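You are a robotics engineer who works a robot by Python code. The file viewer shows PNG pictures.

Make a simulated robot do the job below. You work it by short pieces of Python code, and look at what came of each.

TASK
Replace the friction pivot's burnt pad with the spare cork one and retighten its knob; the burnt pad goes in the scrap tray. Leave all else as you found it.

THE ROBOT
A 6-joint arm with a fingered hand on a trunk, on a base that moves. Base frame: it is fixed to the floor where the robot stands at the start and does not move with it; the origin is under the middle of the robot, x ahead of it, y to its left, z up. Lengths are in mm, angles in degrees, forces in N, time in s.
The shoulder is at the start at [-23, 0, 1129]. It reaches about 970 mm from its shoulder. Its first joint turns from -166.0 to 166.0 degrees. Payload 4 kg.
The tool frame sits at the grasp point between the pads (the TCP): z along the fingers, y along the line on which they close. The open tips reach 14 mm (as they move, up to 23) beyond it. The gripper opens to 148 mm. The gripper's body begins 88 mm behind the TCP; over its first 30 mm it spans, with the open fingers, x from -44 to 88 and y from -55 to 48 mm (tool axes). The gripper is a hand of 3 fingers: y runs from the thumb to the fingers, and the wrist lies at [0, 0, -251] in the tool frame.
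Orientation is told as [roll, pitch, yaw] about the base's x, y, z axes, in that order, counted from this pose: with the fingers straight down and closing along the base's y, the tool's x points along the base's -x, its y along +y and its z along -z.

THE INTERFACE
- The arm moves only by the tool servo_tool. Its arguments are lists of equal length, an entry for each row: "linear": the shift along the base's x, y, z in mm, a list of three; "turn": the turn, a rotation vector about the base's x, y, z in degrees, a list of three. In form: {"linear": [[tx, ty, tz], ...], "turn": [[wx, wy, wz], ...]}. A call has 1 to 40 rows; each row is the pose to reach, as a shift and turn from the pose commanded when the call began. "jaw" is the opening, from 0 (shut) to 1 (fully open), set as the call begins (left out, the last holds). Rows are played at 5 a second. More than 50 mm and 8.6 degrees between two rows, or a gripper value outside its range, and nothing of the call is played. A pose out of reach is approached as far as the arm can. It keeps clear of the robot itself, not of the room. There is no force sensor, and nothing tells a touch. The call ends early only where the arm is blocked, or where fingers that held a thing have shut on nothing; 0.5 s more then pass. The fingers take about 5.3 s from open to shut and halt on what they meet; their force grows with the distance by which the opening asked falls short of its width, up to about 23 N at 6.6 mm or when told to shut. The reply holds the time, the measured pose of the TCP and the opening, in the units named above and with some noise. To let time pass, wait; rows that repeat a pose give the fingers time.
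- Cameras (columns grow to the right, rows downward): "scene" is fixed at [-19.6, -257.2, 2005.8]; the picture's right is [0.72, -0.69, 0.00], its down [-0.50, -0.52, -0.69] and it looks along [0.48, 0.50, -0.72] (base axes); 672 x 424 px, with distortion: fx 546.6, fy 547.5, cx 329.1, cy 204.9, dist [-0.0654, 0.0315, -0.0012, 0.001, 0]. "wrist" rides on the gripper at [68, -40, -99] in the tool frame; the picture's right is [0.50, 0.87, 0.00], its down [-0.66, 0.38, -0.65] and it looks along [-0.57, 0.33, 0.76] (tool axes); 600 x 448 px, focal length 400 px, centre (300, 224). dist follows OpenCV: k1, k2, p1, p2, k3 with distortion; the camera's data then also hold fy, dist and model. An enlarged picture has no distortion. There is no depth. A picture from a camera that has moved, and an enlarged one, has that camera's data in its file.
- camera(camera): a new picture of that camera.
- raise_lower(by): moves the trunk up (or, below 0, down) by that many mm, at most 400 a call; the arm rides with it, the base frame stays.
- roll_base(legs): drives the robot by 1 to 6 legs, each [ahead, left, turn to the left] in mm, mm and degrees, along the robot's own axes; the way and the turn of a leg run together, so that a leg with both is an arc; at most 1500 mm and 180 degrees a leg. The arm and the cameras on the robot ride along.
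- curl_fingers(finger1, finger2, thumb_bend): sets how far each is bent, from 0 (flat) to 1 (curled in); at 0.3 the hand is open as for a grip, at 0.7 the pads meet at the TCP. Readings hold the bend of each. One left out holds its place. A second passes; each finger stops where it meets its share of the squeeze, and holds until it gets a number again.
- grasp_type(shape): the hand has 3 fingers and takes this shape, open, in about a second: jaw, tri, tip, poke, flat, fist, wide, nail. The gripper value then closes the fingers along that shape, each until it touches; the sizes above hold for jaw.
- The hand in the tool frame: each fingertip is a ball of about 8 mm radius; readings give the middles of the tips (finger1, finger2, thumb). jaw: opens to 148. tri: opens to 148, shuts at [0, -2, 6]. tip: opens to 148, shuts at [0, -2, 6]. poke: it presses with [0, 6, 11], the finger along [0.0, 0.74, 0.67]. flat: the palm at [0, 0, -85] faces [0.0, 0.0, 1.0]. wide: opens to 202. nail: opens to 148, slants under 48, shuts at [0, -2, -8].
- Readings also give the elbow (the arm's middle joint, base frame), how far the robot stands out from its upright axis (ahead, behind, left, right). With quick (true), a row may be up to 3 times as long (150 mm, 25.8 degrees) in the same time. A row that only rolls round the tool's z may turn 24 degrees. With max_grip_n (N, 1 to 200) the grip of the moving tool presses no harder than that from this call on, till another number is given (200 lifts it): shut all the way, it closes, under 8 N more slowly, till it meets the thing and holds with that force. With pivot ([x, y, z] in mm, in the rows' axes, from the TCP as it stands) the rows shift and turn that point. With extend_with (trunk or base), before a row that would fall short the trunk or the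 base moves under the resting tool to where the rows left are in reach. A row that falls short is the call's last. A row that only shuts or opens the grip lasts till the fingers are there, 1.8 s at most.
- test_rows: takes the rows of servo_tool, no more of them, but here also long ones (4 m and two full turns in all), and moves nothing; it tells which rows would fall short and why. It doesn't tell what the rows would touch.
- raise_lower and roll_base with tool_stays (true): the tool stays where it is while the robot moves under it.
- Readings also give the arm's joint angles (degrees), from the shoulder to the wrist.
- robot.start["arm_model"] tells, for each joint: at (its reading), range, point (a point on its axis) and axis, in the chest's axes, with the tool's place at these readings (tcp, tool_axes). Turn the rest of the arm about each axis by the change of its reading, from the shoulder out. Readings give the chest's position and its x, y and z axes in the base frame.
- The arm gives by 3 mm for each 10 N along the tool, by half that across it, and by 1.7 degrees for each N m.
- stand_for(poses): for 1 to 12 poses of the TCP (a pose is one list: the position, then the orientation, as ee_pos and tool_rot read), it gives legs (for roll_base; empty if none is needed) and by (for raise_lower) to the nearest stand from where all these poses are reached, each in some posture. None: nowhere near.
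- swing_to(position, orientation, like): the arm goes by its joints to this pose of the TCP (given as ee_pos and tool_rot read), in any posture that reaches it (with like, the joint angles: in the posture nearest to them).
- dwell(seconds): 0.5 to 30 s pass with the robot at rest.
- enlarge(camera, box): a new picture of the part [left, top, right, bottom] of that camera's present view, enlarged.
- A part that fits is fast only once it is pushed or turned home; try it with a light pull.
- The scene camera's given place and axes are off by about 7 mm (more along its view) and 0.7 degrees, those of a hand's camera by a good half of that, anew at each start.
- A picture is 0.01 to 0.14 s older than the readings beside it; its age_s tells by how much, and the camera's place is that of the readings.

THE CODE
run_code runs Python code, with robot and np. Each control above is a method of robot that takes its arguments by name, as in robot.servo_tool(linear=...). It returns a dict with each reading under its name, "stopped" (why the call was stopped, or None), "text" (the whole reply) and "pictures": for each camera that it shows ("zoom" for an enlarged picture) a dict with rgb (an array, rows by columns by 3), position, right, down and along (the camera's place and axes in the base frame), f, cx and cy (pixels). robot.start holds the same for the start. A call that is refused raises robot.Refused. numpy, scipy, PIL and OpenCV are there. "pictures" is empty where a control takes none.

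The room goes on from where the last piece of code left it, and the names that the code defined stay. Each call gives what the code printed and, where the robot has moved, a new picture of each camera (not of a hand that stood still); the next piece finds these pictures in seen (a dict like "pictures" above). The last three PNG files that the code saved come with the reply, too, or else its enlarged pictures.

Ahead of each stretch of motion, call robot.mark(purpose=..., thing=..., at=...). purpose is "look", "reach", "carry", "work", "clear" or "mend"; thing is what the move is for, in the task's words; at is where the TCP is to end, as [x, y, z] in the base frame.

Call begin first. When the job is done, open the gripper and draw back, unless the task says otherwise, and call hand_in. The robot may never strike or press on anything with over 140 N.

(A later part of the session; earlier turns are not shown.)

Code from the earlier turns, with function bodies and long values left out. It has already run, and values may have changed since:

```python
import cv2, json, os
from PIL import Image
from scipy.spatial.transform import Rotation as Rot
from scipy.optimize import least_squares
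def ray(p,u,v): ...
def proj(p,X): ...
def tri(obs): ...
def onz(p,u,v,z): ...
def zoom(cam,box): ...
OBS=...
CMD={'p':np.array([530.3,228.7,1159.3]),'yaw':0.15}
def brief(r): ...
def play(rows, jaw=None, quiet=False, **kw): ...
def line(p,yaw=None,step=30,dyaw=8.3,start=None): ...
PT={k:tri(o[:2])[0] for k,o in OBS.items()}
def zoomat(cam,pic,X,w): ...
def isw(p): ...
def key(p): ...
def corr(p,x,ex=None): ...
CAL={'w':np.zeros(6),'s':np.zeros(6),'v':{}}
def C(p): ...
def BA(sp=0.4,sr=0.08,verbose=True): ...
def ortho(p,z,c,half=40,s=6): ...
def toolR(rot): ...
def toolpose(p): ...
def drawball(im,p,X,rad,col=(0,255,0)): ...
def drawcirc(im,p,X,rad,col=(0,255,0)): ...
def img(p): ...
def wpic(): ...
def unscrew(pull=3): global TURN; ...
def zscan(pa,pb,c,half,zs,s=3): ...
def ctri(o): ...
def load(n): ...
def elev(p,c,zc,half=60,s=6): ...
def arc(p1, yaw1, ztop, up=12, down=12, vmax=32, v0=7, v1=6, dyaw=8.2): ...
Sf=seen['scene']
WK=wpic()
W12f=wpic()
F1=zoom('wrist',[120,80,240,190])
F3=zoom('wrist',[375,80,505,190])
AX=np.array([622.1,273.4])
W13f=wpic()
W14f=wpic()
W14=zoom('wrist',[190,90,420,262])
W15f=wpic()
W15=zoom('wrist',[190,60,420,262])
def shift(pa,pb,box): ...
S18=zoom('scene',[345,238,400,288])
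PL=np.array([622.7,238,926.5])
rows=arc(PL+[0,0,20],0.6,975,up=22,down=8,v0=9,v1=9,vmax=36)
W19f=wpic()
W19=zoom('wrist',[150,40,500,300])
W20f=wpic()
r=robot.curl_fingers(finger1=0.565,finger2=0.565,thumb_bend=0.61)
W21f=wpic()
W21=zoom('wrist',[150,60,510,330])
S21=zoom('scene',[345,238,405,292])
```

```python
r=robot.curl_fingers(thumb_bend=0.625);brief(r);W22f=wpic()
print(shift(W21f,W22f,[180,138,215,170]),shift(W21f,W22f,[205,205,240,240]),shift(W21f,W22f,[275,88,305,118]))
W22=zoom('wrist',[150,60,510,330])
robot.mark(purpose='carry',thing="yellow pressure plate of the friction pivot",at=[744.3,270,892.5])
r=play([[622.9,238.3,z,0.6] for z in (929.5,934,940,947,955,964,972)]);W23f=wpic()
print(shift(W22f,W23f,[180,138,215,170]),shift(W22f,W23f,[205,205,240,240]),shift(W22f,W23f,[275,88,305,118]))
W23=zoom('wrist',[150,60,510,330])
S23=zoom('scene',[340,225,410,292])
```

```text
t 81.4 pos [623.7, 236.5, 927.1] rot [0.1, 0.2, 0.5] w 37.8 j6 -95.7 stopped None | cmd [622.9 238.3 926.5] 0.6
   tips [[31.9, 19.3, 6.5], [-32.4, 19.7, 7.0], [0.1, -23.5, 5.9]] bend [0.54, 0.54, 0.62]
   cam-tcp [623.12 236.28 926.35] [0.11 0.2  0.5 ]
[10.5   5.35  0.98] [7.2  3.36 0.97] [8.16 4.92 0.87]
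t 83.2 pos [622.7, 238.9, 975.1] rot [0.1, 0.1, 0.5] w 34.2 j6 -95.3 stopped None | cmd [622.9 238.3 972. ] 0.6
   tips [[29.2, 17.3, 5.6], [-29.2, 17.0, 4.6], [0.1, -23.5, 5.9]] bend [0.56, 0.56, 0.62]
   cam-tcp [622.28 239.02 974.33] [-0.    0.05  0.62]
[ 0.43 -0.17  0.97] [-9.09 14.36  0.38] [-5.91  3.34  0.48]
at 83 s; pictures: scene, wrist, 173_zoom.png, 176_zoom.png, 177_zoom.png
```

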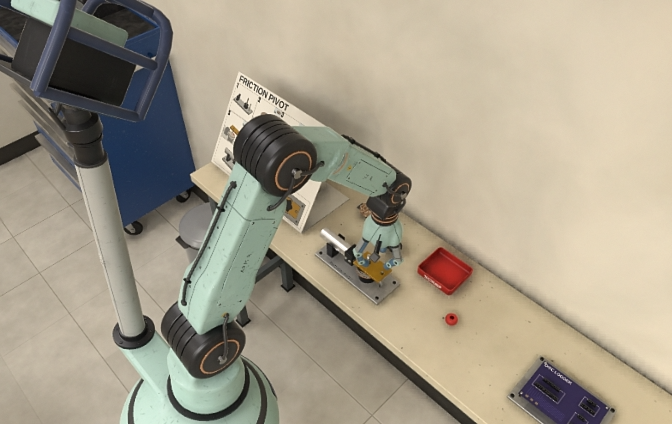

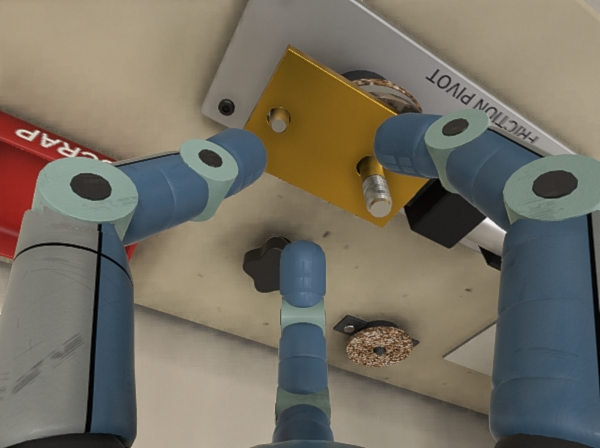

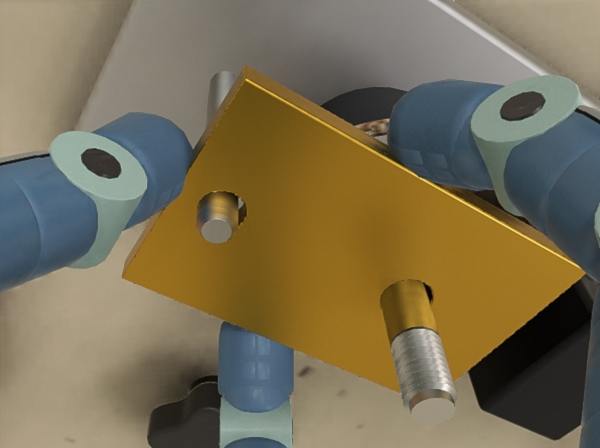

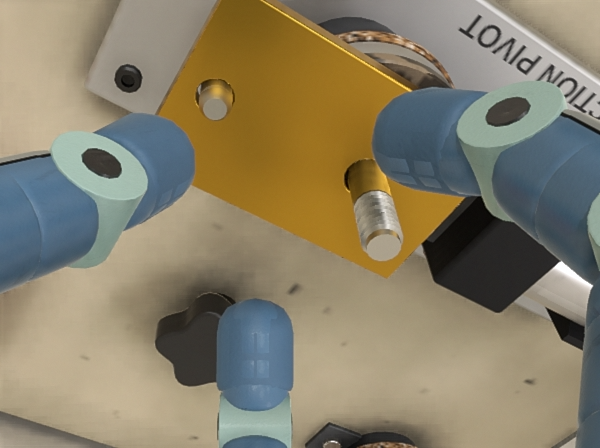

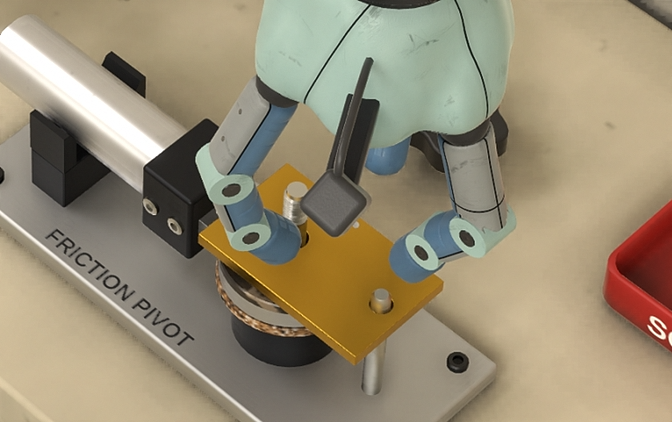

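```python
def resect(p,obs,sr=0.06):
    # obs: (pic,name,u,v) all from the same stand as p
    def res(x):
        out=[x[3:]/sr,x[:3]/3]
        for q,n,u,v in obs: out.append(proj(corr(q,CAL['w'],x),PT[n])[0]-[u,v])
        return np.concatenate(out)
    s=least_squares(res,np.zeros(6));CAL['v'][key(p)]=s.x
    t,R=toolpose(p);Rr=Rot.from_rotvec(np.radians(s.x[3:])).as_matrix()
    t2=p['position']+s.x[:3]+Rr@(t-p['position'])
    print('resect',s.x,'tcp',t2,'res',s.fun[6:]);return t2
resect(W21f,[(W21,'pin',207,226),(W21,'stud',425,406),(W21f,'sA',283,15),(W21f,'spin',390,402),(W21f,'hscr',355,377)])
resect(W22f,[(W22,'pin',216,231),(W22,'stud',432,410)])
def crop(p,box,s=4):
    l,t,r_,b=box;return cv2.resize(img(p)[t:b,l:r_],None,fx=s,fy=s,interpolation=cv2.INTER_CUBIC)
Image.fromarray(np.vstack([np.hstack([crop(p,[110,90,260,220]),crop(p,[350,70,500,200]),crop(p,[180,290,330,420])]) for p in (W21,W22)])).save('a.png')
```

```text
resect [ 0.33 -0.36  0.86  0.01 -0.01 -0.02] tcp [622.25 237.76 926.66] res [ 0.1  -0.83  0.03  0.52  0.13  0.48 -1.03 -0.08  0.13  0.35]
resect [-1.45 -0.74  0.7   0.    0.   -0.  ] tcp [621.67 235.54 927.05] res [-0.01 -0.12  0.01  0.1 ]
at 83 s; pictures: a.png
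```

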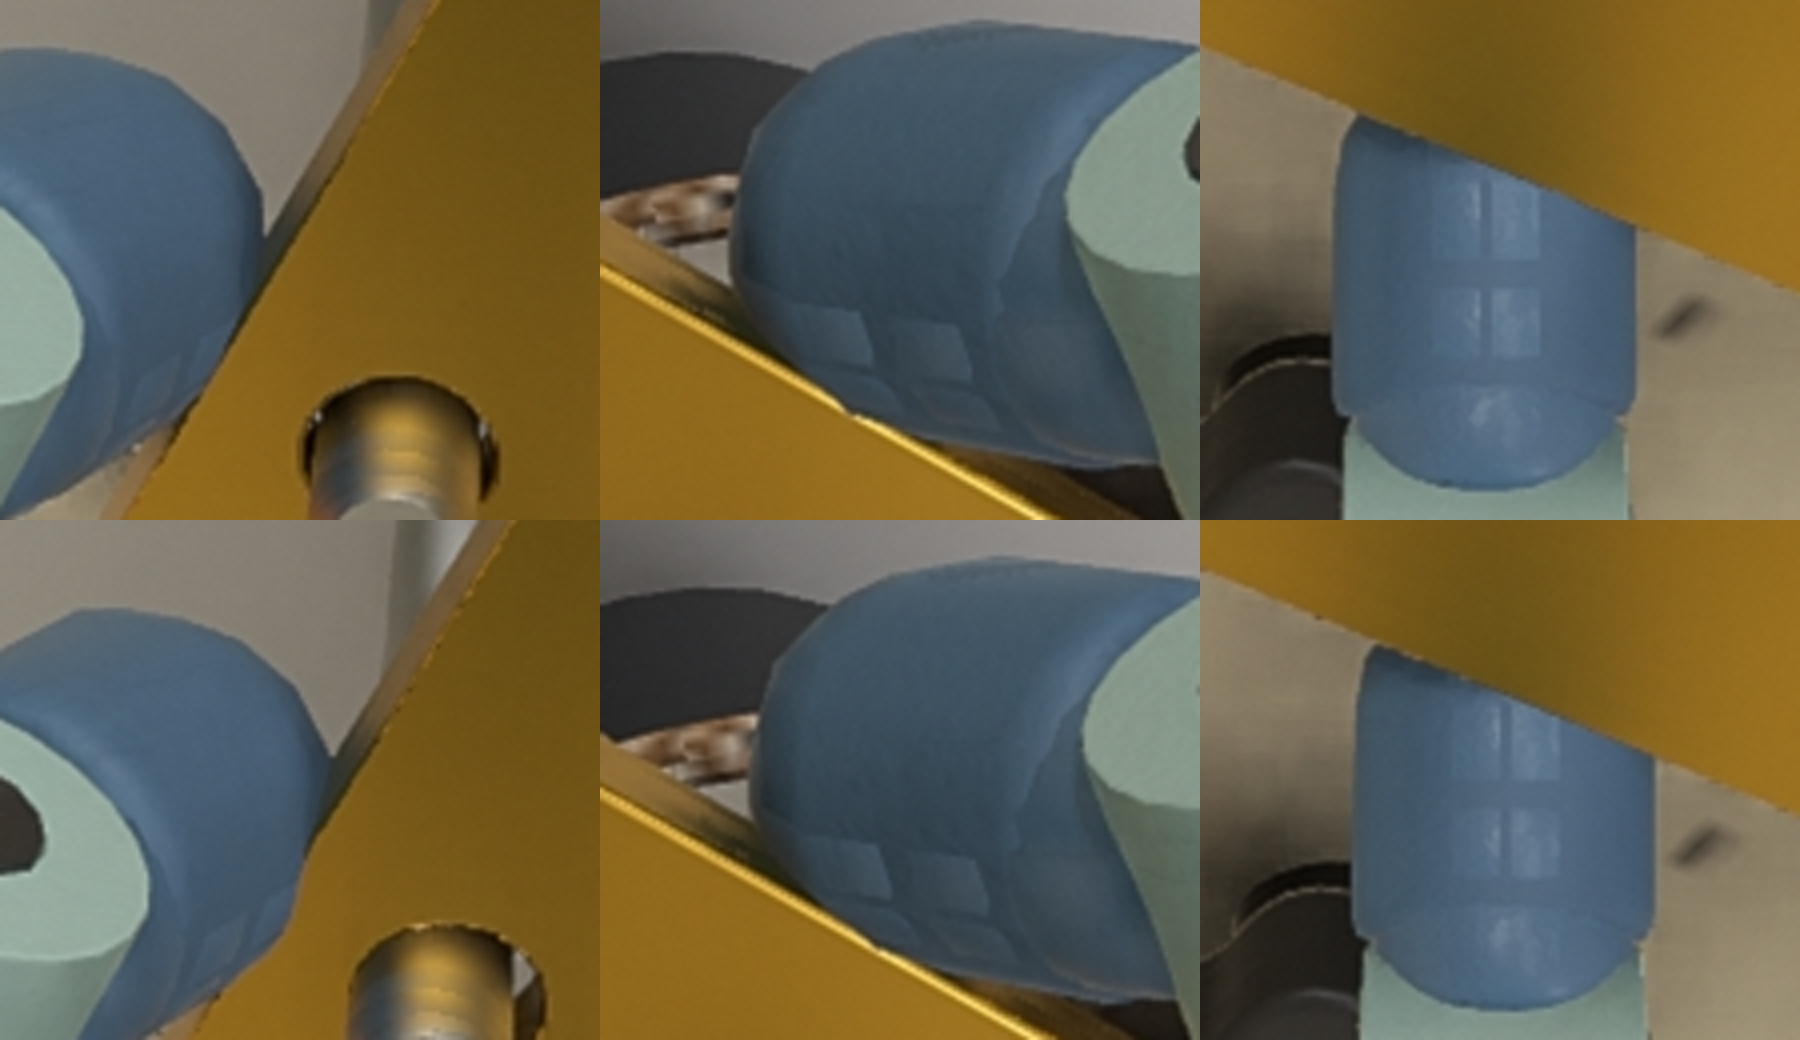

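```python
robot.mark(purpose='mend',thing="yellow pressure plate of the friction pivot",at=[623.3,236.5,924.3])
r=play([[623.3,236.5,z,0.6] for z in (965,956,947,939,932,927,924.3)],jaw=0.53,max_grip_n=200);W24f=wpic()
W24=zoom('wrist',[150,60,510,330])
```

```text
t 84.9 pos [623.2, 237.7, 925.1] rot [0.1, 0.2, 0.5] w 78.0 j6 -95.7 stopped None | cmd [623.3 236.5 924.3] 0.6
   tips [[41.1, 23.4, 6.7], [-41.4, 23.7, 6.2], [-0.1, -46.6, 5.3]] bend [0.49, 0.49, 0.49]
   cam-tcp [623.55 237.3  925.84] [0.12 0.29 0.5 ]
at 85 s; pictures: scene, wrist, 181_zoom.png
```

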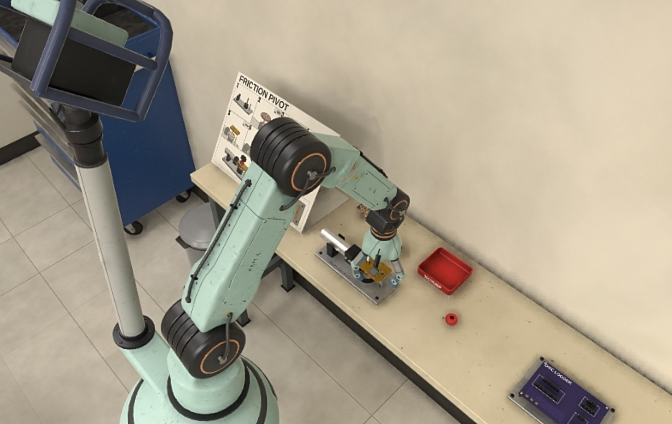

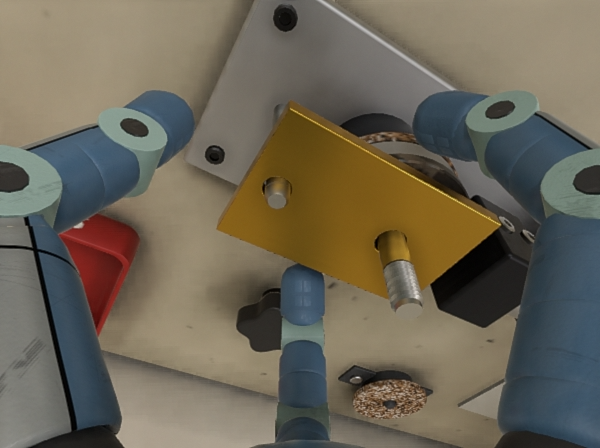

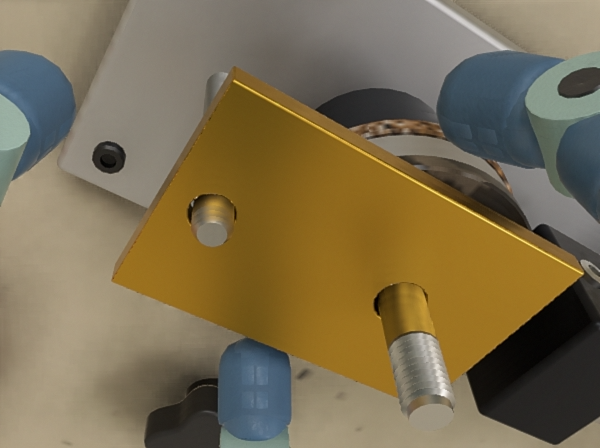

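```python
t24=resect(W24f,[(W24,'pin',211,234),(W24,'stud',430,417),(W24f,'sA',285,18.5),(W24,'sB',108.5,157.5),(W24f,'spin',391.5,404),(W24f,'hscr',356.5,380)])
cs=[onz(C(W24),u,v,919.1) for u,v in [(233,80),(112,280),(583,274)]];print(cs)
d=t24[1]-(cs[0][1]+cs[1][1])/2;bt=0.61+(19.85-d)/185;print(d,bt)
r=robot.curl_fingers(finger1=0.575,finger2=0.575,thumb_bend=float(round(bt,4)));brief(r);W25f=wpic()
W25=zoom('wrist',[150,60,510,330])
```

```text
resect [-1.56 -0.51 -0.97 -0.01 -0.04 -0.01] tcp [622.07 236.75 924.91] res [-0.07 -0.32  0.92 -0.7  -0.17  0.47 -0.64  0.85 -1.26  0.7  -0.24  0.11]
[array([596.89, 217.49, 919.1 ]), array([648.46, 217.66, 919.1 ]), array([596.79, 302.02, 919.1 ])]
19.172727497584276 0.6136609324454904
t 86.1 pos [623.4, 237.5, 924.8] rot [0.1, 0.2, 0.6] w 37.4 j6 -95.7 stopped None | cmd [623.3 236.5 924.3] 0.6
   tips [[31.2, 17.4, 6.8], [-31.2, 16.7, 6.9], [0.3, -25.3, 5.9]] bend [0.55, 0.55, 0.61]
   cam-tcp [621.61 236.38 923.6 ] [0.1  0.31 0.52]
at 86 s; pictures: scene, wrist, 185_zoom.png
```

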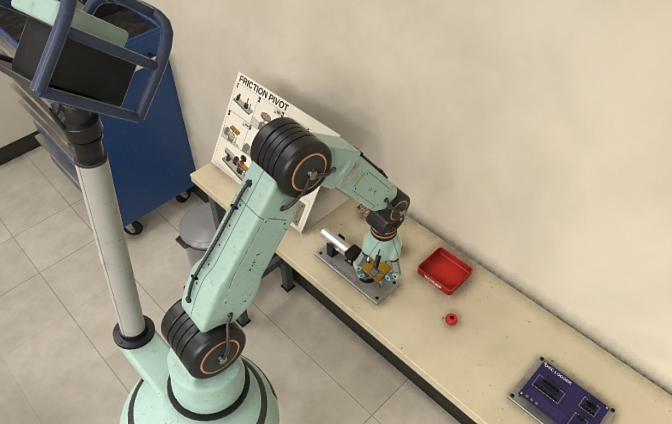

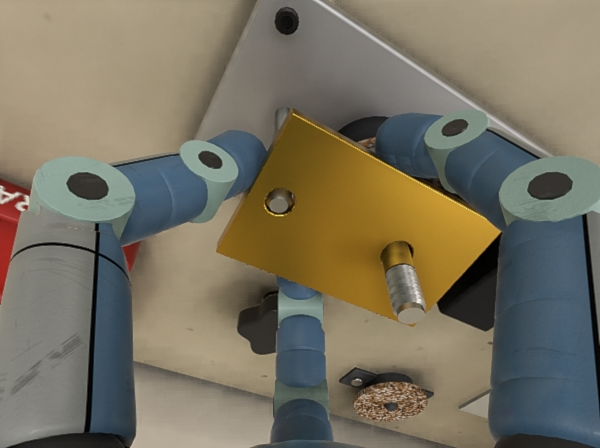

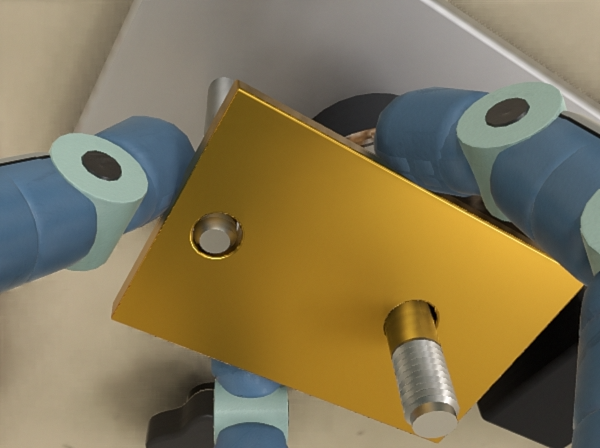

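```python
t25=resect(W25f,[(W25,'pin',214,240),(W25,'stud',434,424),(W25f,'sA',287,21),(W25f,'spin',392.5,406),(W25f,'hscr',357,382)])
PM={'A':[-25.8,-55.8,0],'B':[25.8,-55.8,0],'C':[-25.8,28.2,0],'D':[25.8,28.2,0],'h':[0,0,0],'g':[0,-45.8,0]}
def platepose(obs,x0=None):
    def res(x):
        R=Rot.from_rotvec(np.radians(x[3:])).as_matrix()
        return np.concatenate([proj(C(p),x[:3]+R@np.array(PM[n]))[0]-[u,v] for p,n,u,v in obs])
    s=least_squares(res,np.r_[622,273.5,919,0,0,0] if x0 is None else x0);print('plate',s.x,'res',s.fun);return s.x
for ob,t in [([(W21,'A',230,69),(W21,'B',110,271),(W21,'C',579,265),(W21,'g',210,205)],[622.25,237.76,926.66]),([(W22,'A',245,78),(W22,'B',122,276),(W22,'C',585,272),(W22,'g',221.5,211.5)],[621.67,235.54,927.05]),([(W24,'A',233,80),(W24,'B',112,280),(W24,'C',583,274),(W24,'g',212,214)],t24),([(W25,'A',238,90),(W25,'B',111,318),(W25,'C',585,285),(W25,'D',440,443),(W25,'g',217,235)],t25)]:
    x=platepose(ob);R=Rot.from_rotvec(np.radians(x[3:])).as_matrix()
    print([x[:3]+R@np.array(q)-t for q in ([-25.8,-19,0],[25.8,-19,0],[0,-55.8,0])])
S25=zoom('scene',[345,238,405,292]);G1=zoom('wrist',[170,100,300,220]);G2=zoom('wrist',[350,90,490,210])
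```

```text
resect [ 0.12 -0.38  0.12 -0.01 -0.03 -0.02] tcp [621.79 235.97 923.75] res [-0.26 -0.19  0.94 -0.36 -0.72  0.81 -1.51  0.65 -0.04  0.03]
plate [622.02 273.4  919.56   0.37  -0.36   0.2 ] res [ 0.17  0.39  0.01  0.41  0.09  0.04 -0.29 -0.87]
[array([-25.96,  16.55,  -7.38]), array([25.63, 16.73, -7.06]), array([ -0.03, -20.16,  -7.45])]
plate [622.16 274.13 919.59   0.57  -0.61  -0.16] res [-0.12  0.45 -0.28  0.42  0.05  0.09  0.35 -0.99]
[array([-25.36,  19.66,  -7.92]), array([26.24, 19.51, -7.37]), array([  0.34, -17.21,  -8.01])]
plate [622.47 273.36 919.46   0.29   0.09   0.2 ] res [-0.03  0.14 -0.08  0.14  0.02  0.03  0.1  -0.32]
[array([-25.33,  17.52,  -5.5 ]), array([26.27, 17.7 , -5.58]), array([  0.6 , -19.19,  -5.73])]
plate [622.58 274.75 923.55   0.84 -10.81   0.47] res [-0.24  0.94  1.   -0.9   2.01 -2.93 -3.4   2.21  0.18  0.71]
[array([-24.36,  19.6 ,  -5.31]), array([26.32, 19.95,  4.37]), array([  1.33, -17.02,  -0.98])]
at 86 s; pictures: 187_zoom.png, 188_zoom.png, 189_zoom.png
```

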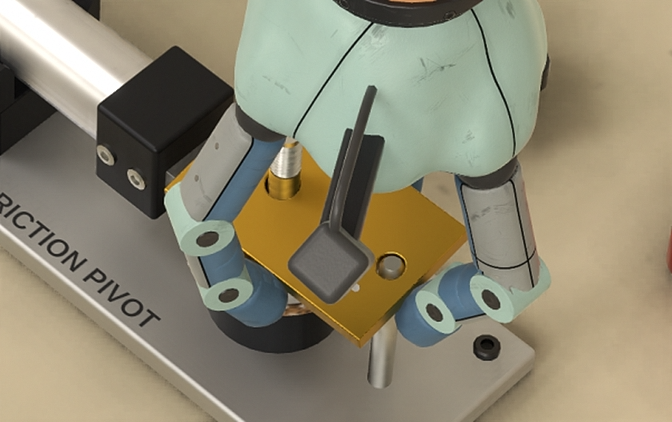

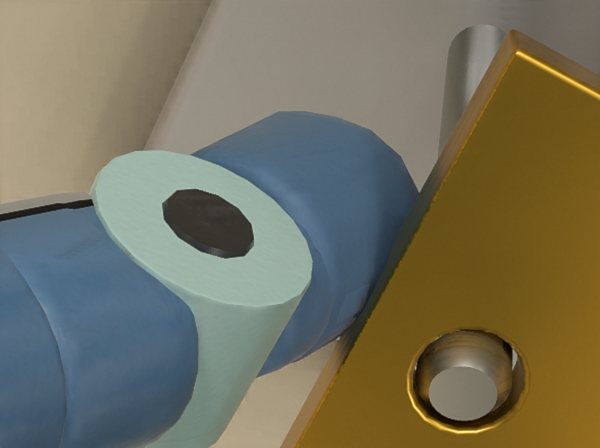

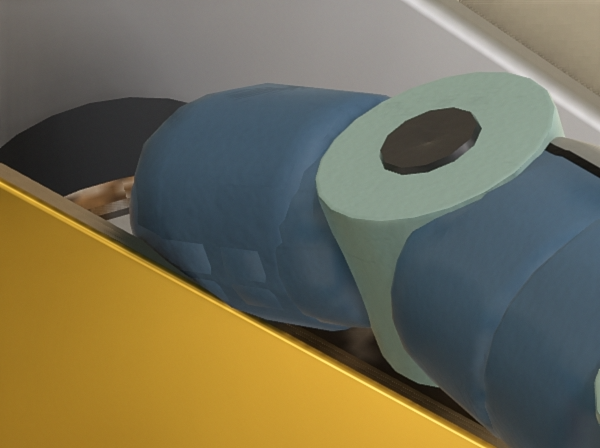

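```python
def radial(p,ang,r0,s=12,half=20):
    t,R=toolpose(p);q=corr(p,CAL['w']);e=np.array([np.cos(np.radians(ang)),np.sin(np.radians(ang)),0])
    n=2*half*s;g=(np.arange(n)-n/2)/s
    X=(r0+g[None,:,None])*e+(8+g[:,None,None])*np.array([0,0,1.])
    uv=proj(q,t+X.reshape(-1,3)@R.T).reshape(n,n,2).astype(np.float32)
    im=cv2.remap(img(p),uv[...,0],uv[...,1],cv2.INTER_CUBIC)
    for k in range(0,24,4):
        y=int(n/2+(k-8)*s);cv2.line(im,(0,y),(140,y),(255,255,255),1);cv2.putText(im,str(k),(2,y-2),0,0.5,(255,255,255))
    cv2.circle(im,(n//2,int(n/2-2.2*s)),8*s,(0,255,0),1)
    return im
Image.fromarray(np.vstack([np.hstack([radial(F1,-90,38.9),radial(F3,30,38.9)]),np.hstack([radial(W23,-90,23.8),radial(W23,30,33.8)])])).save('a.png')
```

```text
at 86 s; pictures: a.png
```

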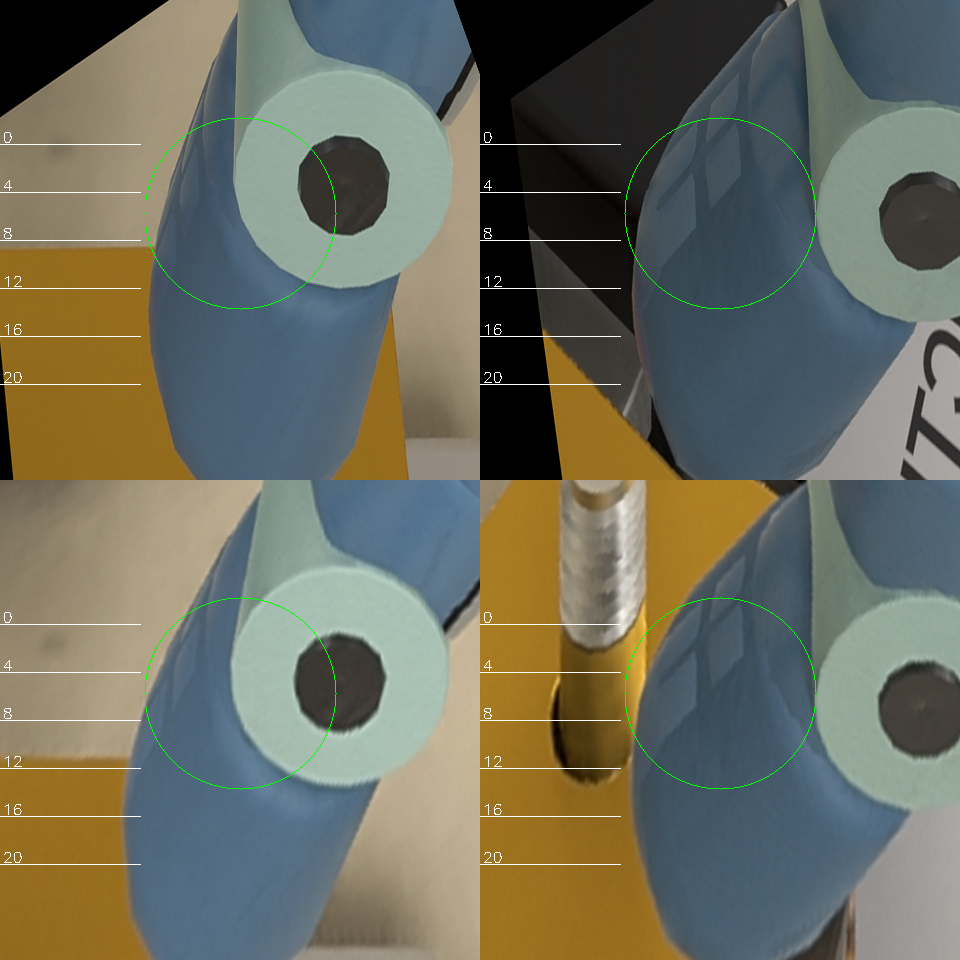

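```python
robot.mark(purpose='mend',thing="yellow pressure plate of the friction pivot",at=[623.6,238.3,929.5])
r=robot.curl_fingers(finger1=0.515,finger2=0.515,thumb_bend=0.57);brief(r)
r=play([[623.6,238.3,929.3,0.6]],max_grip_n=12);W26f=wpic()
W26=zoom('wrist',[150,60,510,330])
```

```text
t 87.6 pos [623.5, 237.5, 925.3] rot [0.1, 0.2, 0.5] w 52.1 j6 -95.7 stopped None | cmd [623.3 236.5 924.3] 0.6
   tips [[37.6, 21.7, 5.7], [-38.3, 22.0, 5.7], [0.4, -32.9, 4.5]] bend [0.51, 0.51, 0.56]
t 88.2 pos [623.7, 238.6, 931.7] rot [0.1, 0.1, 0.5] w 51.6 j6 -95.4 stopped None | cmd [623.6 238.3 929.3] 0.6
   tips [[37.1, 22.5, 5.7], [-38.3, 22.0, 5.7], [0.4, -32.9, 4.5]] bend [0.51, 0.51, 0.56]
   cam-tcp [622.83 237.86 930.55] [0.1  0.19 0.49]
at 88 s; pictures: scene, wrist, 193_zoom.png
```

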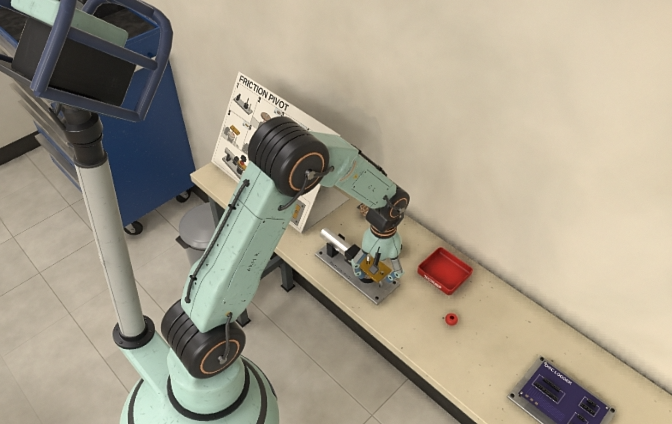

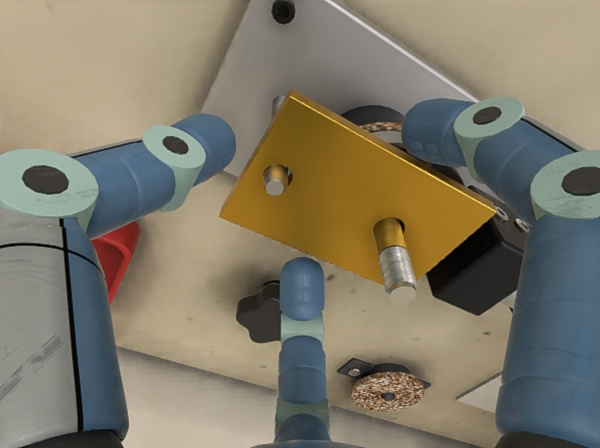

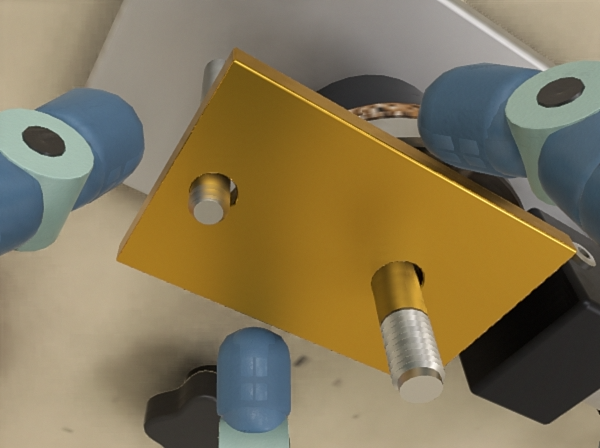

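```python
t26=resect(W26f,[(W26,'pin',208.5,212),(W26,'stud',421,389),(W26f,'sA',283.5,11.5),(W26f,'spin',388.5,397),(W26f,'hscr',354.5,372.5)])
x=platepose([(W26,'A',233,58),(W26,'B',117,259),(W26,'C',577,251),(W26,'g',213,193)]);R=Rot.from_rotvec(np.radians(x[3:])).as_matrix()
print([x[:3]+R@np.array(q)-t26 for q in ([-25.8,-19,0],[25.8,-19,0],[0,-55.8,0])])
```

```text
resect [-0.32  0.01 -0.07  0.   -0.01  0.01] tcp [622.53 237.88 930.5 ] res [-0.38 -0.03  0.46 -0.32 -0.2   0.48 -0.2   0.15  0.22  0.28]
plate [621.54 274.01 919.59   0.77  -0.46   0.69] res [-0.25  0.49 -0.4   0.42  0.04  0.1   0.62 -1.04]
[array([-26.56,  16.83, -11.37]), array([ 25.04,  17.44, -10.95]), array([ -0.31, -19.66, -11.65])]
at 88 s; pictures: none, as the robot has not moved
```

```python
r=robot.curl_fingers(finger1=0.56,finger2=0.56,thumb_bend=0.603);brief(r);W27f=wpic()
W27=zoom('wrist',[150,60,510,330])
bx=[[205,200,240,235],[275,82,305,112],[470,195,500,222]]
print([shift(W26f,W27f,b) for b in bx])
if max(np.linalg.norm(shift(W26f,W27f,b)[:2]) for b in bx[:2])<6:
    robot.mark(purpose='carry',thing="yellow pressure plate of the friction pivot",at=[744.3,270,896.5])
    r=play([[623.6,238.3,z,0.6] for z in (932,935.5)]);W28f=wpic()
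    W28=zoom('wrist',[150,60,510,330]);print([shift(W27f,W28f,b) for b in bx])
```

```text
t 89.5 pos [623.6, 238.5, 931.7] rot [0.1, 0.1, 0.5] w 39.9 j6 -95.4 stopped None | cmd [623.6 238.3 929.3] 0.6
   tips [[31.3, 18.3, 5.8], [-32.6, 17.8, 6.9], [0.0, -26.4, 6.8]] bend [0.54, 0.54, 0.61]
   cam-tcp [622.74 237.68 930.6 ] [0.09 0.22 0.53]
[array([-0.62,  0.81,  0.92]), array([-1.86,  1.1 ,  0.9 ]), array([-2.75,  1.25,  0.75])]
t 90.3 pos [623.6, 239.0, 935.4] rot [0.0, 0.2, 0.5] w 40.0 j6 -95.2 stopped None | cmd [623.6 238.3 935.5] 0.6
   tips [[32.9, 18.0, 7.1], [-32.6, 17.8, 6.9], [0.1, -25.9, 6.4]] bend [0.54, 0.54, 0.61]
   cam-tcp [623.05 238.57 935.53] [-0.12  0.24  0.48]
[array([-0.24, -0.15,  0.99]), array([-0.57, -0.17,  0.88]), array([-2.09, -2.91,  0.95])]
at 90 s; pictures: scene, wrist, 197_zoom.png, 200_zoom.png
```

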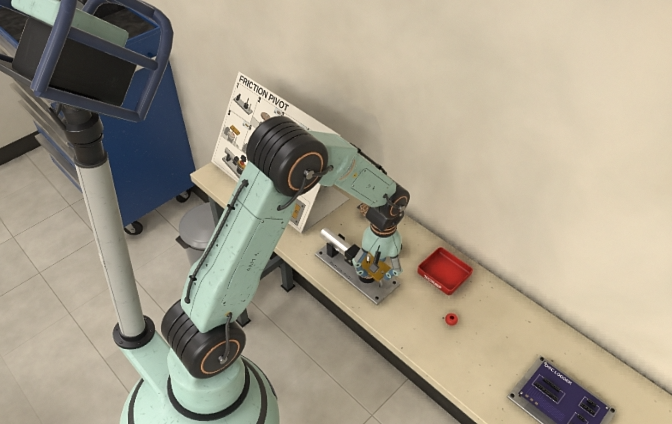

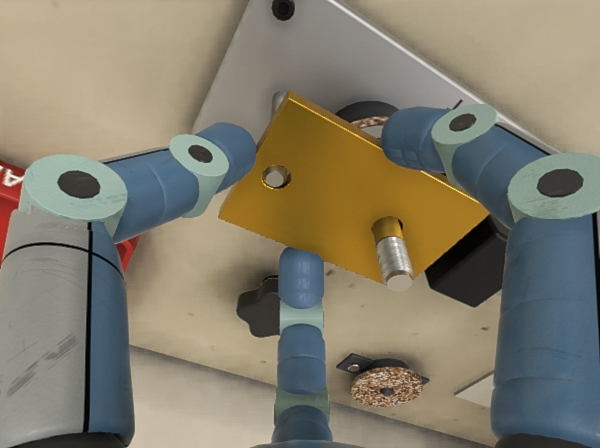

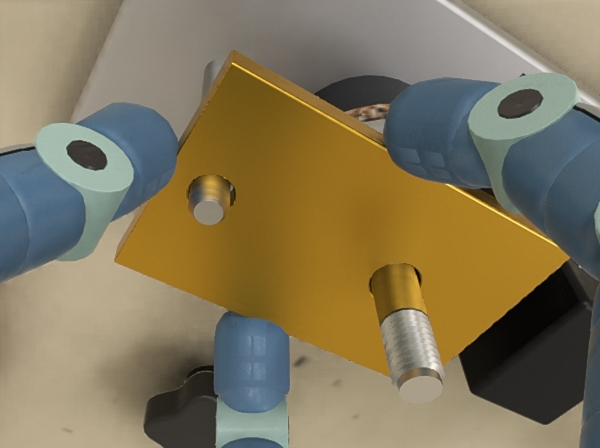

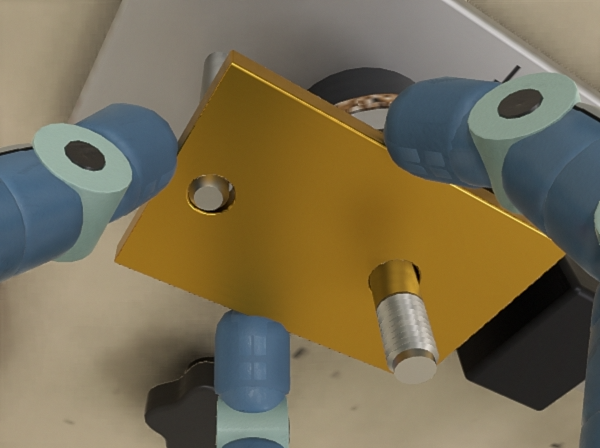

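```python
print([shift(W28f,seen['wrist'],b) for b in bx])
r=robot.dwell(seconds=0.6);brief(r);W29f=wpic();W29=zoom('wrist',[150,60,510,330])
print([shift(W28f,W29f,b) for b in bx])
H29=zoom('wrist',[340,205,450,300])
t29=resect(W29f,[(W29,'pin',207,197),(W29,'stud',415,370),(W29f,'sA',283.5,8.5),(W29f,'spin',387,392),(W29f,'hscr',354,368)])
```

```text
[array([ 0.01, -0.  ,  1.  ]), array([-0.01,  0.  ,  1.  ]), array([0.  , 0.01, 1.  ])]
t 90.9 pos [623.7, 238.9, 935.7] rot [0.0, 0.2, 0.5] w 40.0 j6 -95.2 stopped None | cmd [623.6 238.3 935.5] 0.6
   tips [[32.9, 18.0, 7.1], [-32.6, 17.8, 6.9], [0.1, -25.9, 6.4]] bend [0.54, 0.54, 0.61]
   cam-tcp [623.16 238.47 935.84] [-0.13  0.23  0.49]
[array([0.07, 0.14, 0.99]), array([-0.02,  0.07,  0.98]), array([ 0.03, -0.13,  0.99])]
resect [-0.58 -0.1  -0.87  0.01 -0.02  0.01] tcp [622.61 238.39 935.  ] res [ 0.21  0.27 -0.09 -0.53 -0.38 -0.02  0.32  0.73  0.02  0.41]
at 91 s; pictures: scene, wrist, 204_zoom.png, 205_zoom.png
```

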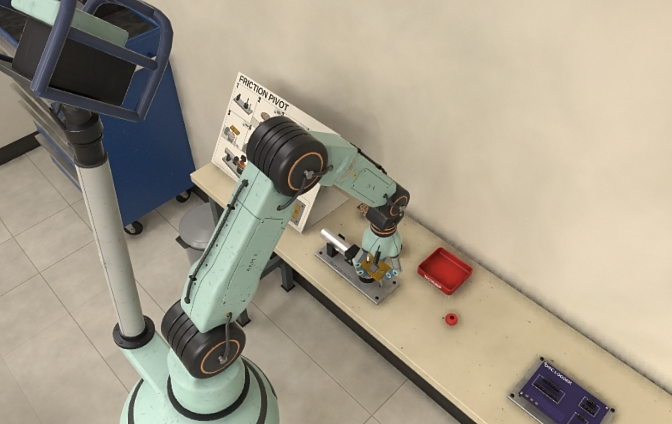

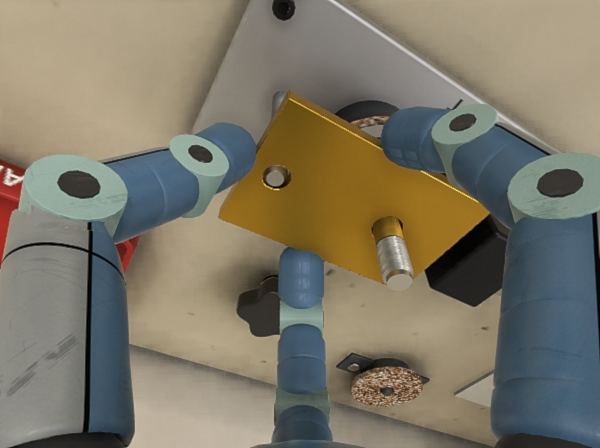

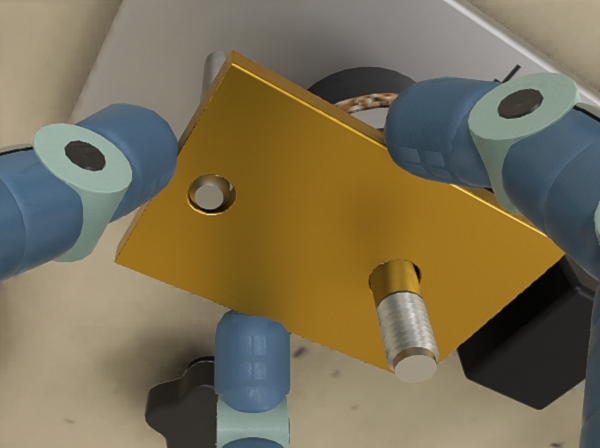

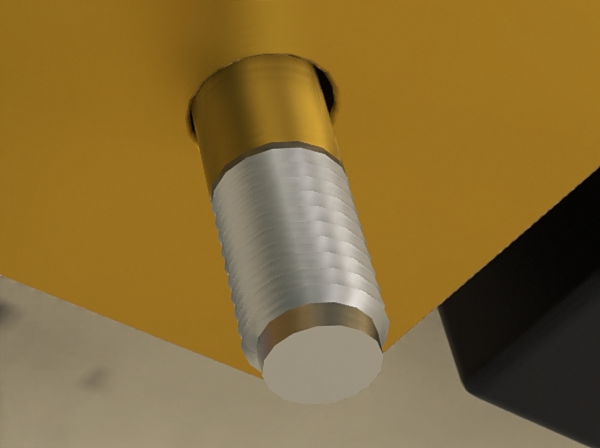

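```python
r=play([[623.3,237.5,938,0.6],[623.2,237.4,942,0.6],[623.1,237.4,947,0.6]]);W30f=wpic();W30=zoom('wrist',[150,60,510,330])
print([shift(W28f,W30f,b) for b in bx])
H30=zoom('wrist',[340,205,450,300])
```

```text
t 91.8 pos [624.1, 237.9, 948.4] rot [0.0, 0.1, 0.5] w 40.0 j6 -95.4 stopped None | cmd [623.1 237.4 947. ] 0.6
   tips [[32.9, 18.0, 7.1], [-32.6, 17.8, 6.9], [0.1, -25.9, 6.4]] bend [0.54, 0.54, 0.61]
   cam-tcp [623.85 238.32 948.11] [-0.02  0.15  0.56]
[array([0.27, 0.21, 0.99]), array([0.02, 0.14, 0.75]), array([0.03, 0.02, 0.99])]
at 92 s; pictures: scene, wrist, 209_zoom.png, 210_zoom.png
```

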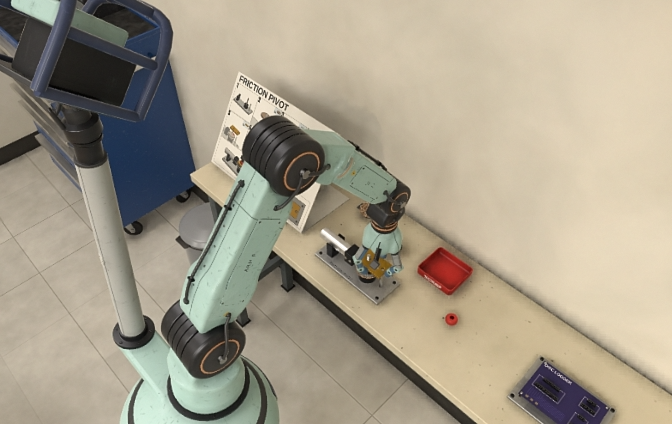

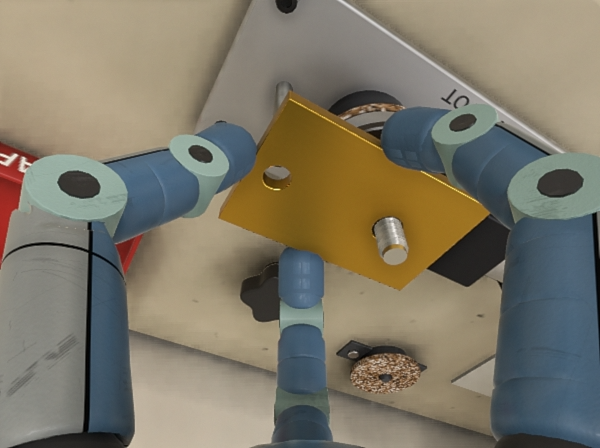

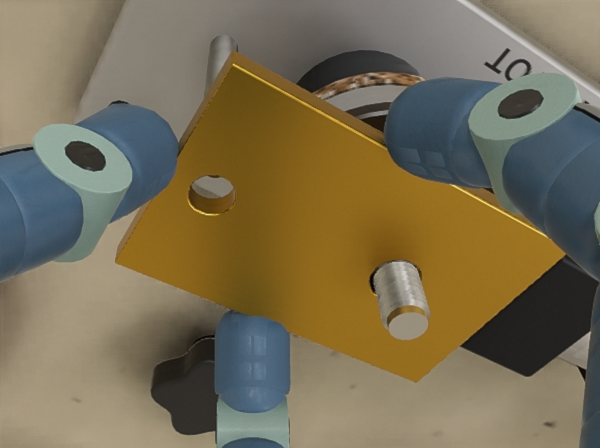

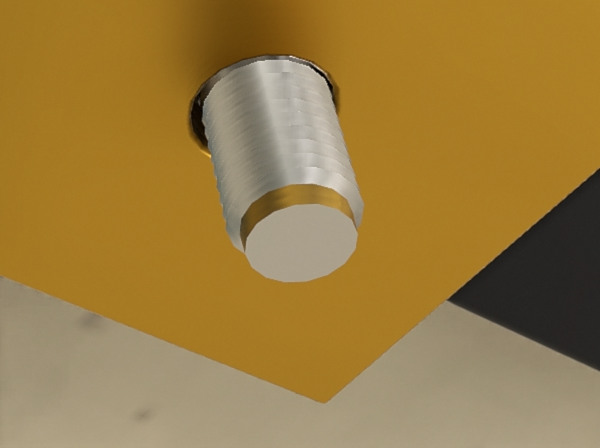

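```python
rows=[[622.7,237.4,952,0.6],[622.5,237.4,958,0.6],[622.4,237.4,965,0.6],[622.4,237.4,972,0.6]]
sv=dict(CMD);CMD['p']=np.array(rows[-1][:3]);rows+=arc([746,268.7,900.5],0.6,988,up=5,down=12,v0=8,vmax=22,v1=5);CMD.update(sv)
print(np.array(rows))
r=play(rows);W31f=wpic();W31=zoom('wrist',[150,60,510,330])
print([shift(W30f,W31f,b) for b in bx+[[260,162,295,195]]])
S31=zoomat('scene',C(Sf),[744,285,885],64)
```

```text
[[622.7  237.4  952.     0.6 ]
 [622.5  237.4  958.     0.6 ]
 [622.4  237.4  965.     0.6 ]
 [622.4  237.4  972.     0.6 ]
 [624.31 237.88 980.76   0.6 ]
 [638.77 241.54 985.81   0.6 ]
 [659.53 246.8  987.7    0.6 ]
 [680.84 252.2  988.     0.6 ]
 [702.13 257.59 987.34   0.6 ]
 [721.97 262.62 979.83   0.6 ]
 [736.06 266.18 963.61   0.6 ]
 [743.23 268.   942.98   0.6 ]
 [745.67 268.62 923.88   0.6 ]
 [746.   268.7  911.55   0.6 ]
 [746.   268.7  905.5    0.6 ]
 [746.   268.7  900.5    0.6 ]]
t 95.3 pos [746.0, 269.1, 900.7] rot [0.0, 0.2, 0.5] w 40.0 j6 -90.7 stopped None | cmd [746.  268.7 900.5] 0.6
   tips [[32.9, 18.0, 7.1], [-32.6, 17.8, 6.9], [0.1, -25.9, 6.4]] bend [0.54, 0.54, 0.61]
   cam-tcp [746.22 269.61 899.87] [-0.01  0.36  0.52]
[array([-4.64,  8.44,  0.78]), array([1.74, 1.12, 0.7 ]), array([-8.85, -5.14,  0.6 ]), array([ 0.05, -0.  ,  0.6 ])]
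at 95 s; pictures: scene, wrist, 214_zoom.png, 215_zoom.png
```

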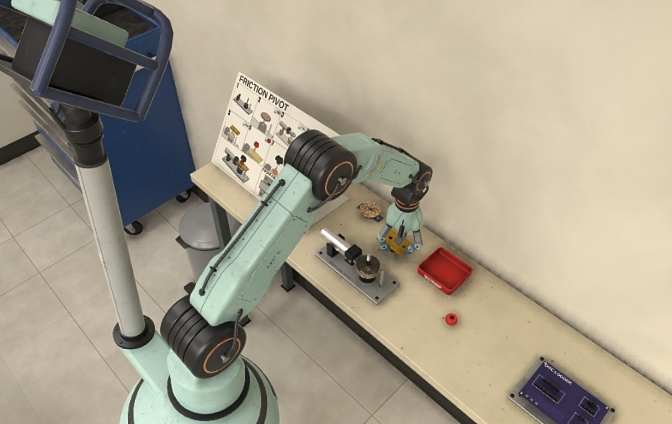

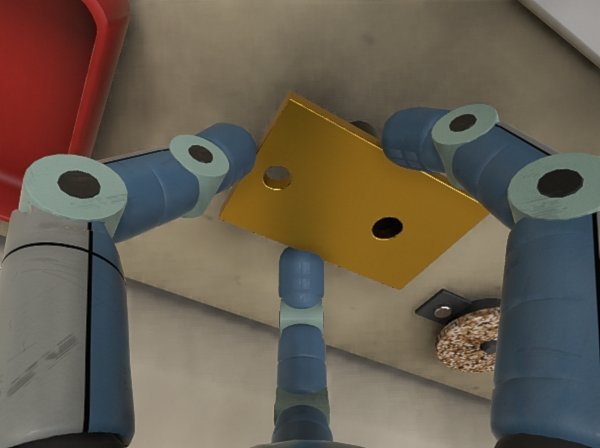

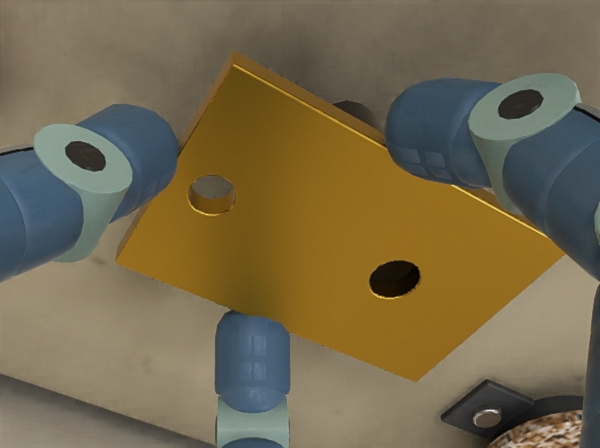

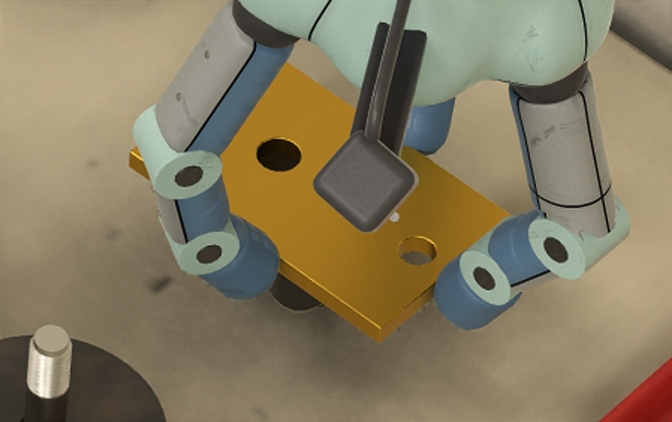

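```python
r=play([[744.8,268.5,898.5,0.6],[744.8,268.5,896.8,0.6]]);W32f=wpic();W32=zoom('wrist',[150,60,510,330])
hb=[[262,164,292,192],[370,214,405,242],[425,298,460,325]]
print([shift(W31f,W32f,b) for b in hb])
S32=zoomat('scene',C(Sf),[744,285,885],64);print(shift(S31,S32,[250,130,310,180]))
```

```text
t 96.1 pos [745.1, 269.8, 898.2] rot [0.1, 0.1, 0.5] w 39.5 j6 -90.9 stopped None | cmd [744.8 268.5 896.8] 0.6
   tips [[31.7, 17.7, 5.9], [-32.6, 17.8, 6.9], [0.1, -25.9, 6.4]] bend [0.55, 0.54, 0.61]
   cam-tcp [744.01 268.23 898.2 ] [0.05 0.12 0.54]
[array([-0.08,  0.97,  0.92]), array([-0.08,  3.6 ,  0.96]), array([-0.26,  5.15,  0.96])]
[-1.92  6.62  0.99]
at 96 s; pictures: scene, wrist, 219_zoom.png, 220_zoom.png
```

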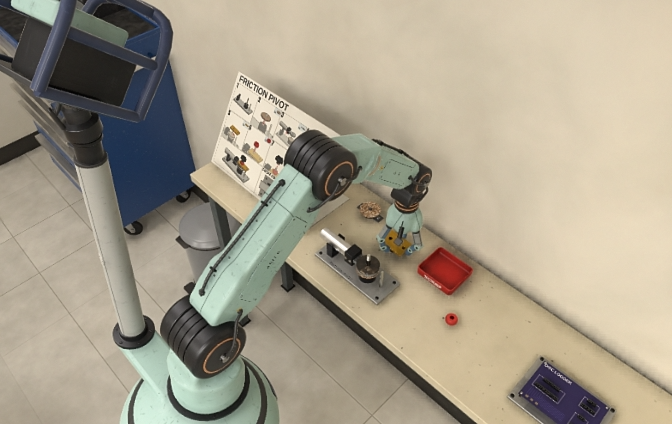

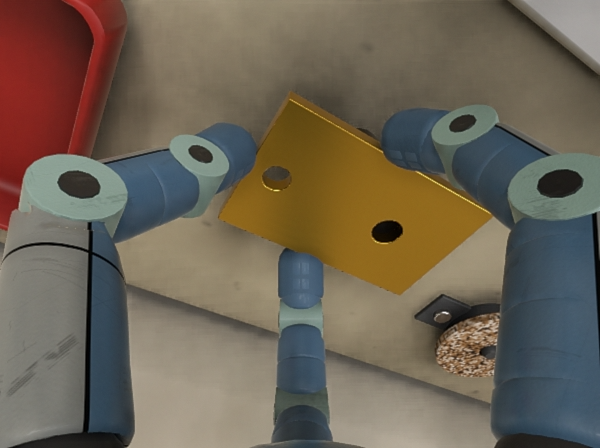

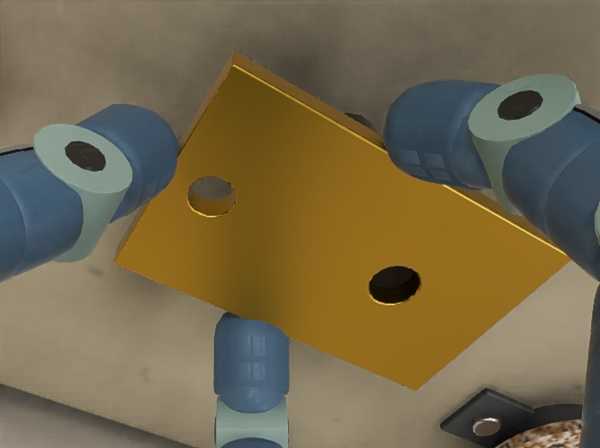

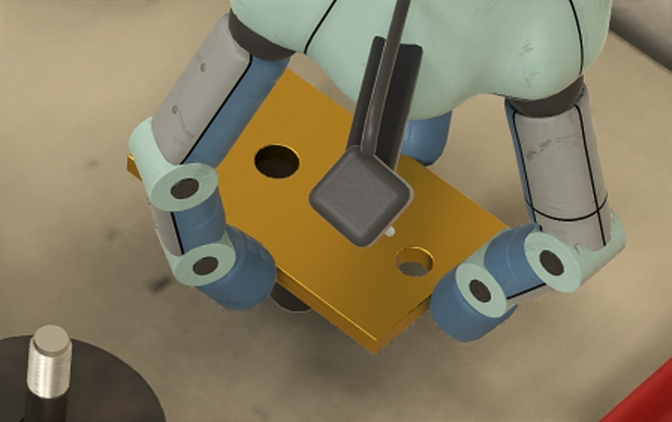

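```python
robot.mark(purpose='clear',thing="yellow pressure plate of the friction pivot",at=[744.8,268.5,925])
r=robot.curl_fingers(finger1=0.505,finger2=0.505,thumb_bend=0.56);brief(r);W33f=wpic();W33=zoom('wrist',[150,60,510,330])
sh=[shift(W32f,W33f,b) for b in hb];print(sh)
if np.linalg.norm(sh[1][:2])<5 and np.linalg.norm(sh[0][:2])<5:
    robot.mark(purpose='reach',thing="burnt pad",at=[*AX,926])
    rows=arc([*AX,962],20,985,up=20,down=6,v0=8,v1=8,vmax=30);print(np.array(rows))
    r=play(rows,jaw=0.49);W34f=wpic();W34=zoom('wrist',[150,20,480,266])
    S34=zoom('scene',[340,225,420,295])
```

```text
t 97.2 pos [743.3, 269.5, 898.8] rot [0.1, 0.2, 0.5] w 53.6 j6 -90.9 stopped None | cmd [744.8 268.5 896.8] 0.6
   tips [[38.6, 21.0, 6.0], [-38.9, 22.0, 5.5], [-0.1, -33.7, 5.6]] bend [0.5, 0.5, 0.56]
   cam-tcp [744.74 270.33 897.87] [0.1  0.25 0.47]
[array([-0.17,  2.01,  0.94]), array([0.28, 1.84, 0.99]), array([0.18, 1.73, 0.94])]
[[744.8  268.5  904.38   0.6 ]
 [744.8  268.5  912.53   0.6 ]
 [744.53 268.51 925.92   1.61]
 [741.69 268.62 945.37   3.8 ]
 [730.56 269.07 968.55   6.68]
 [706.71 270.02 983.07   9.83]
 [678.45 271.15 985.    12.99]
 [652.07 272.2  983.83  15.93]
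 [632.34 272.99 979.5   18.18]
 [622.4  273.39 970.4   19.73]
 [622.1  273.4  962.    20.  ]]
t 99.9 pos [622.4, 274.4, 962.6] rot [0.0, -0.3, 20.1] w 71.9 j6 -109.6 stopped None | cmd [622.1 273.4 962. ] 20.0
   tips [[38.6, 21.0, 6.0], [-38.4, 21.6, 6.5], [0.1, -43.6, 6.2]] bend [0.5, 0.51, 0.51]
   cam-tcp [622.72 274.76 963.38] [-0.08 -0.28 20.13]
at 100 s; pictures: scene, wrist, 224_zoom.png, 227_zoom.png, 228_zoom.png
```

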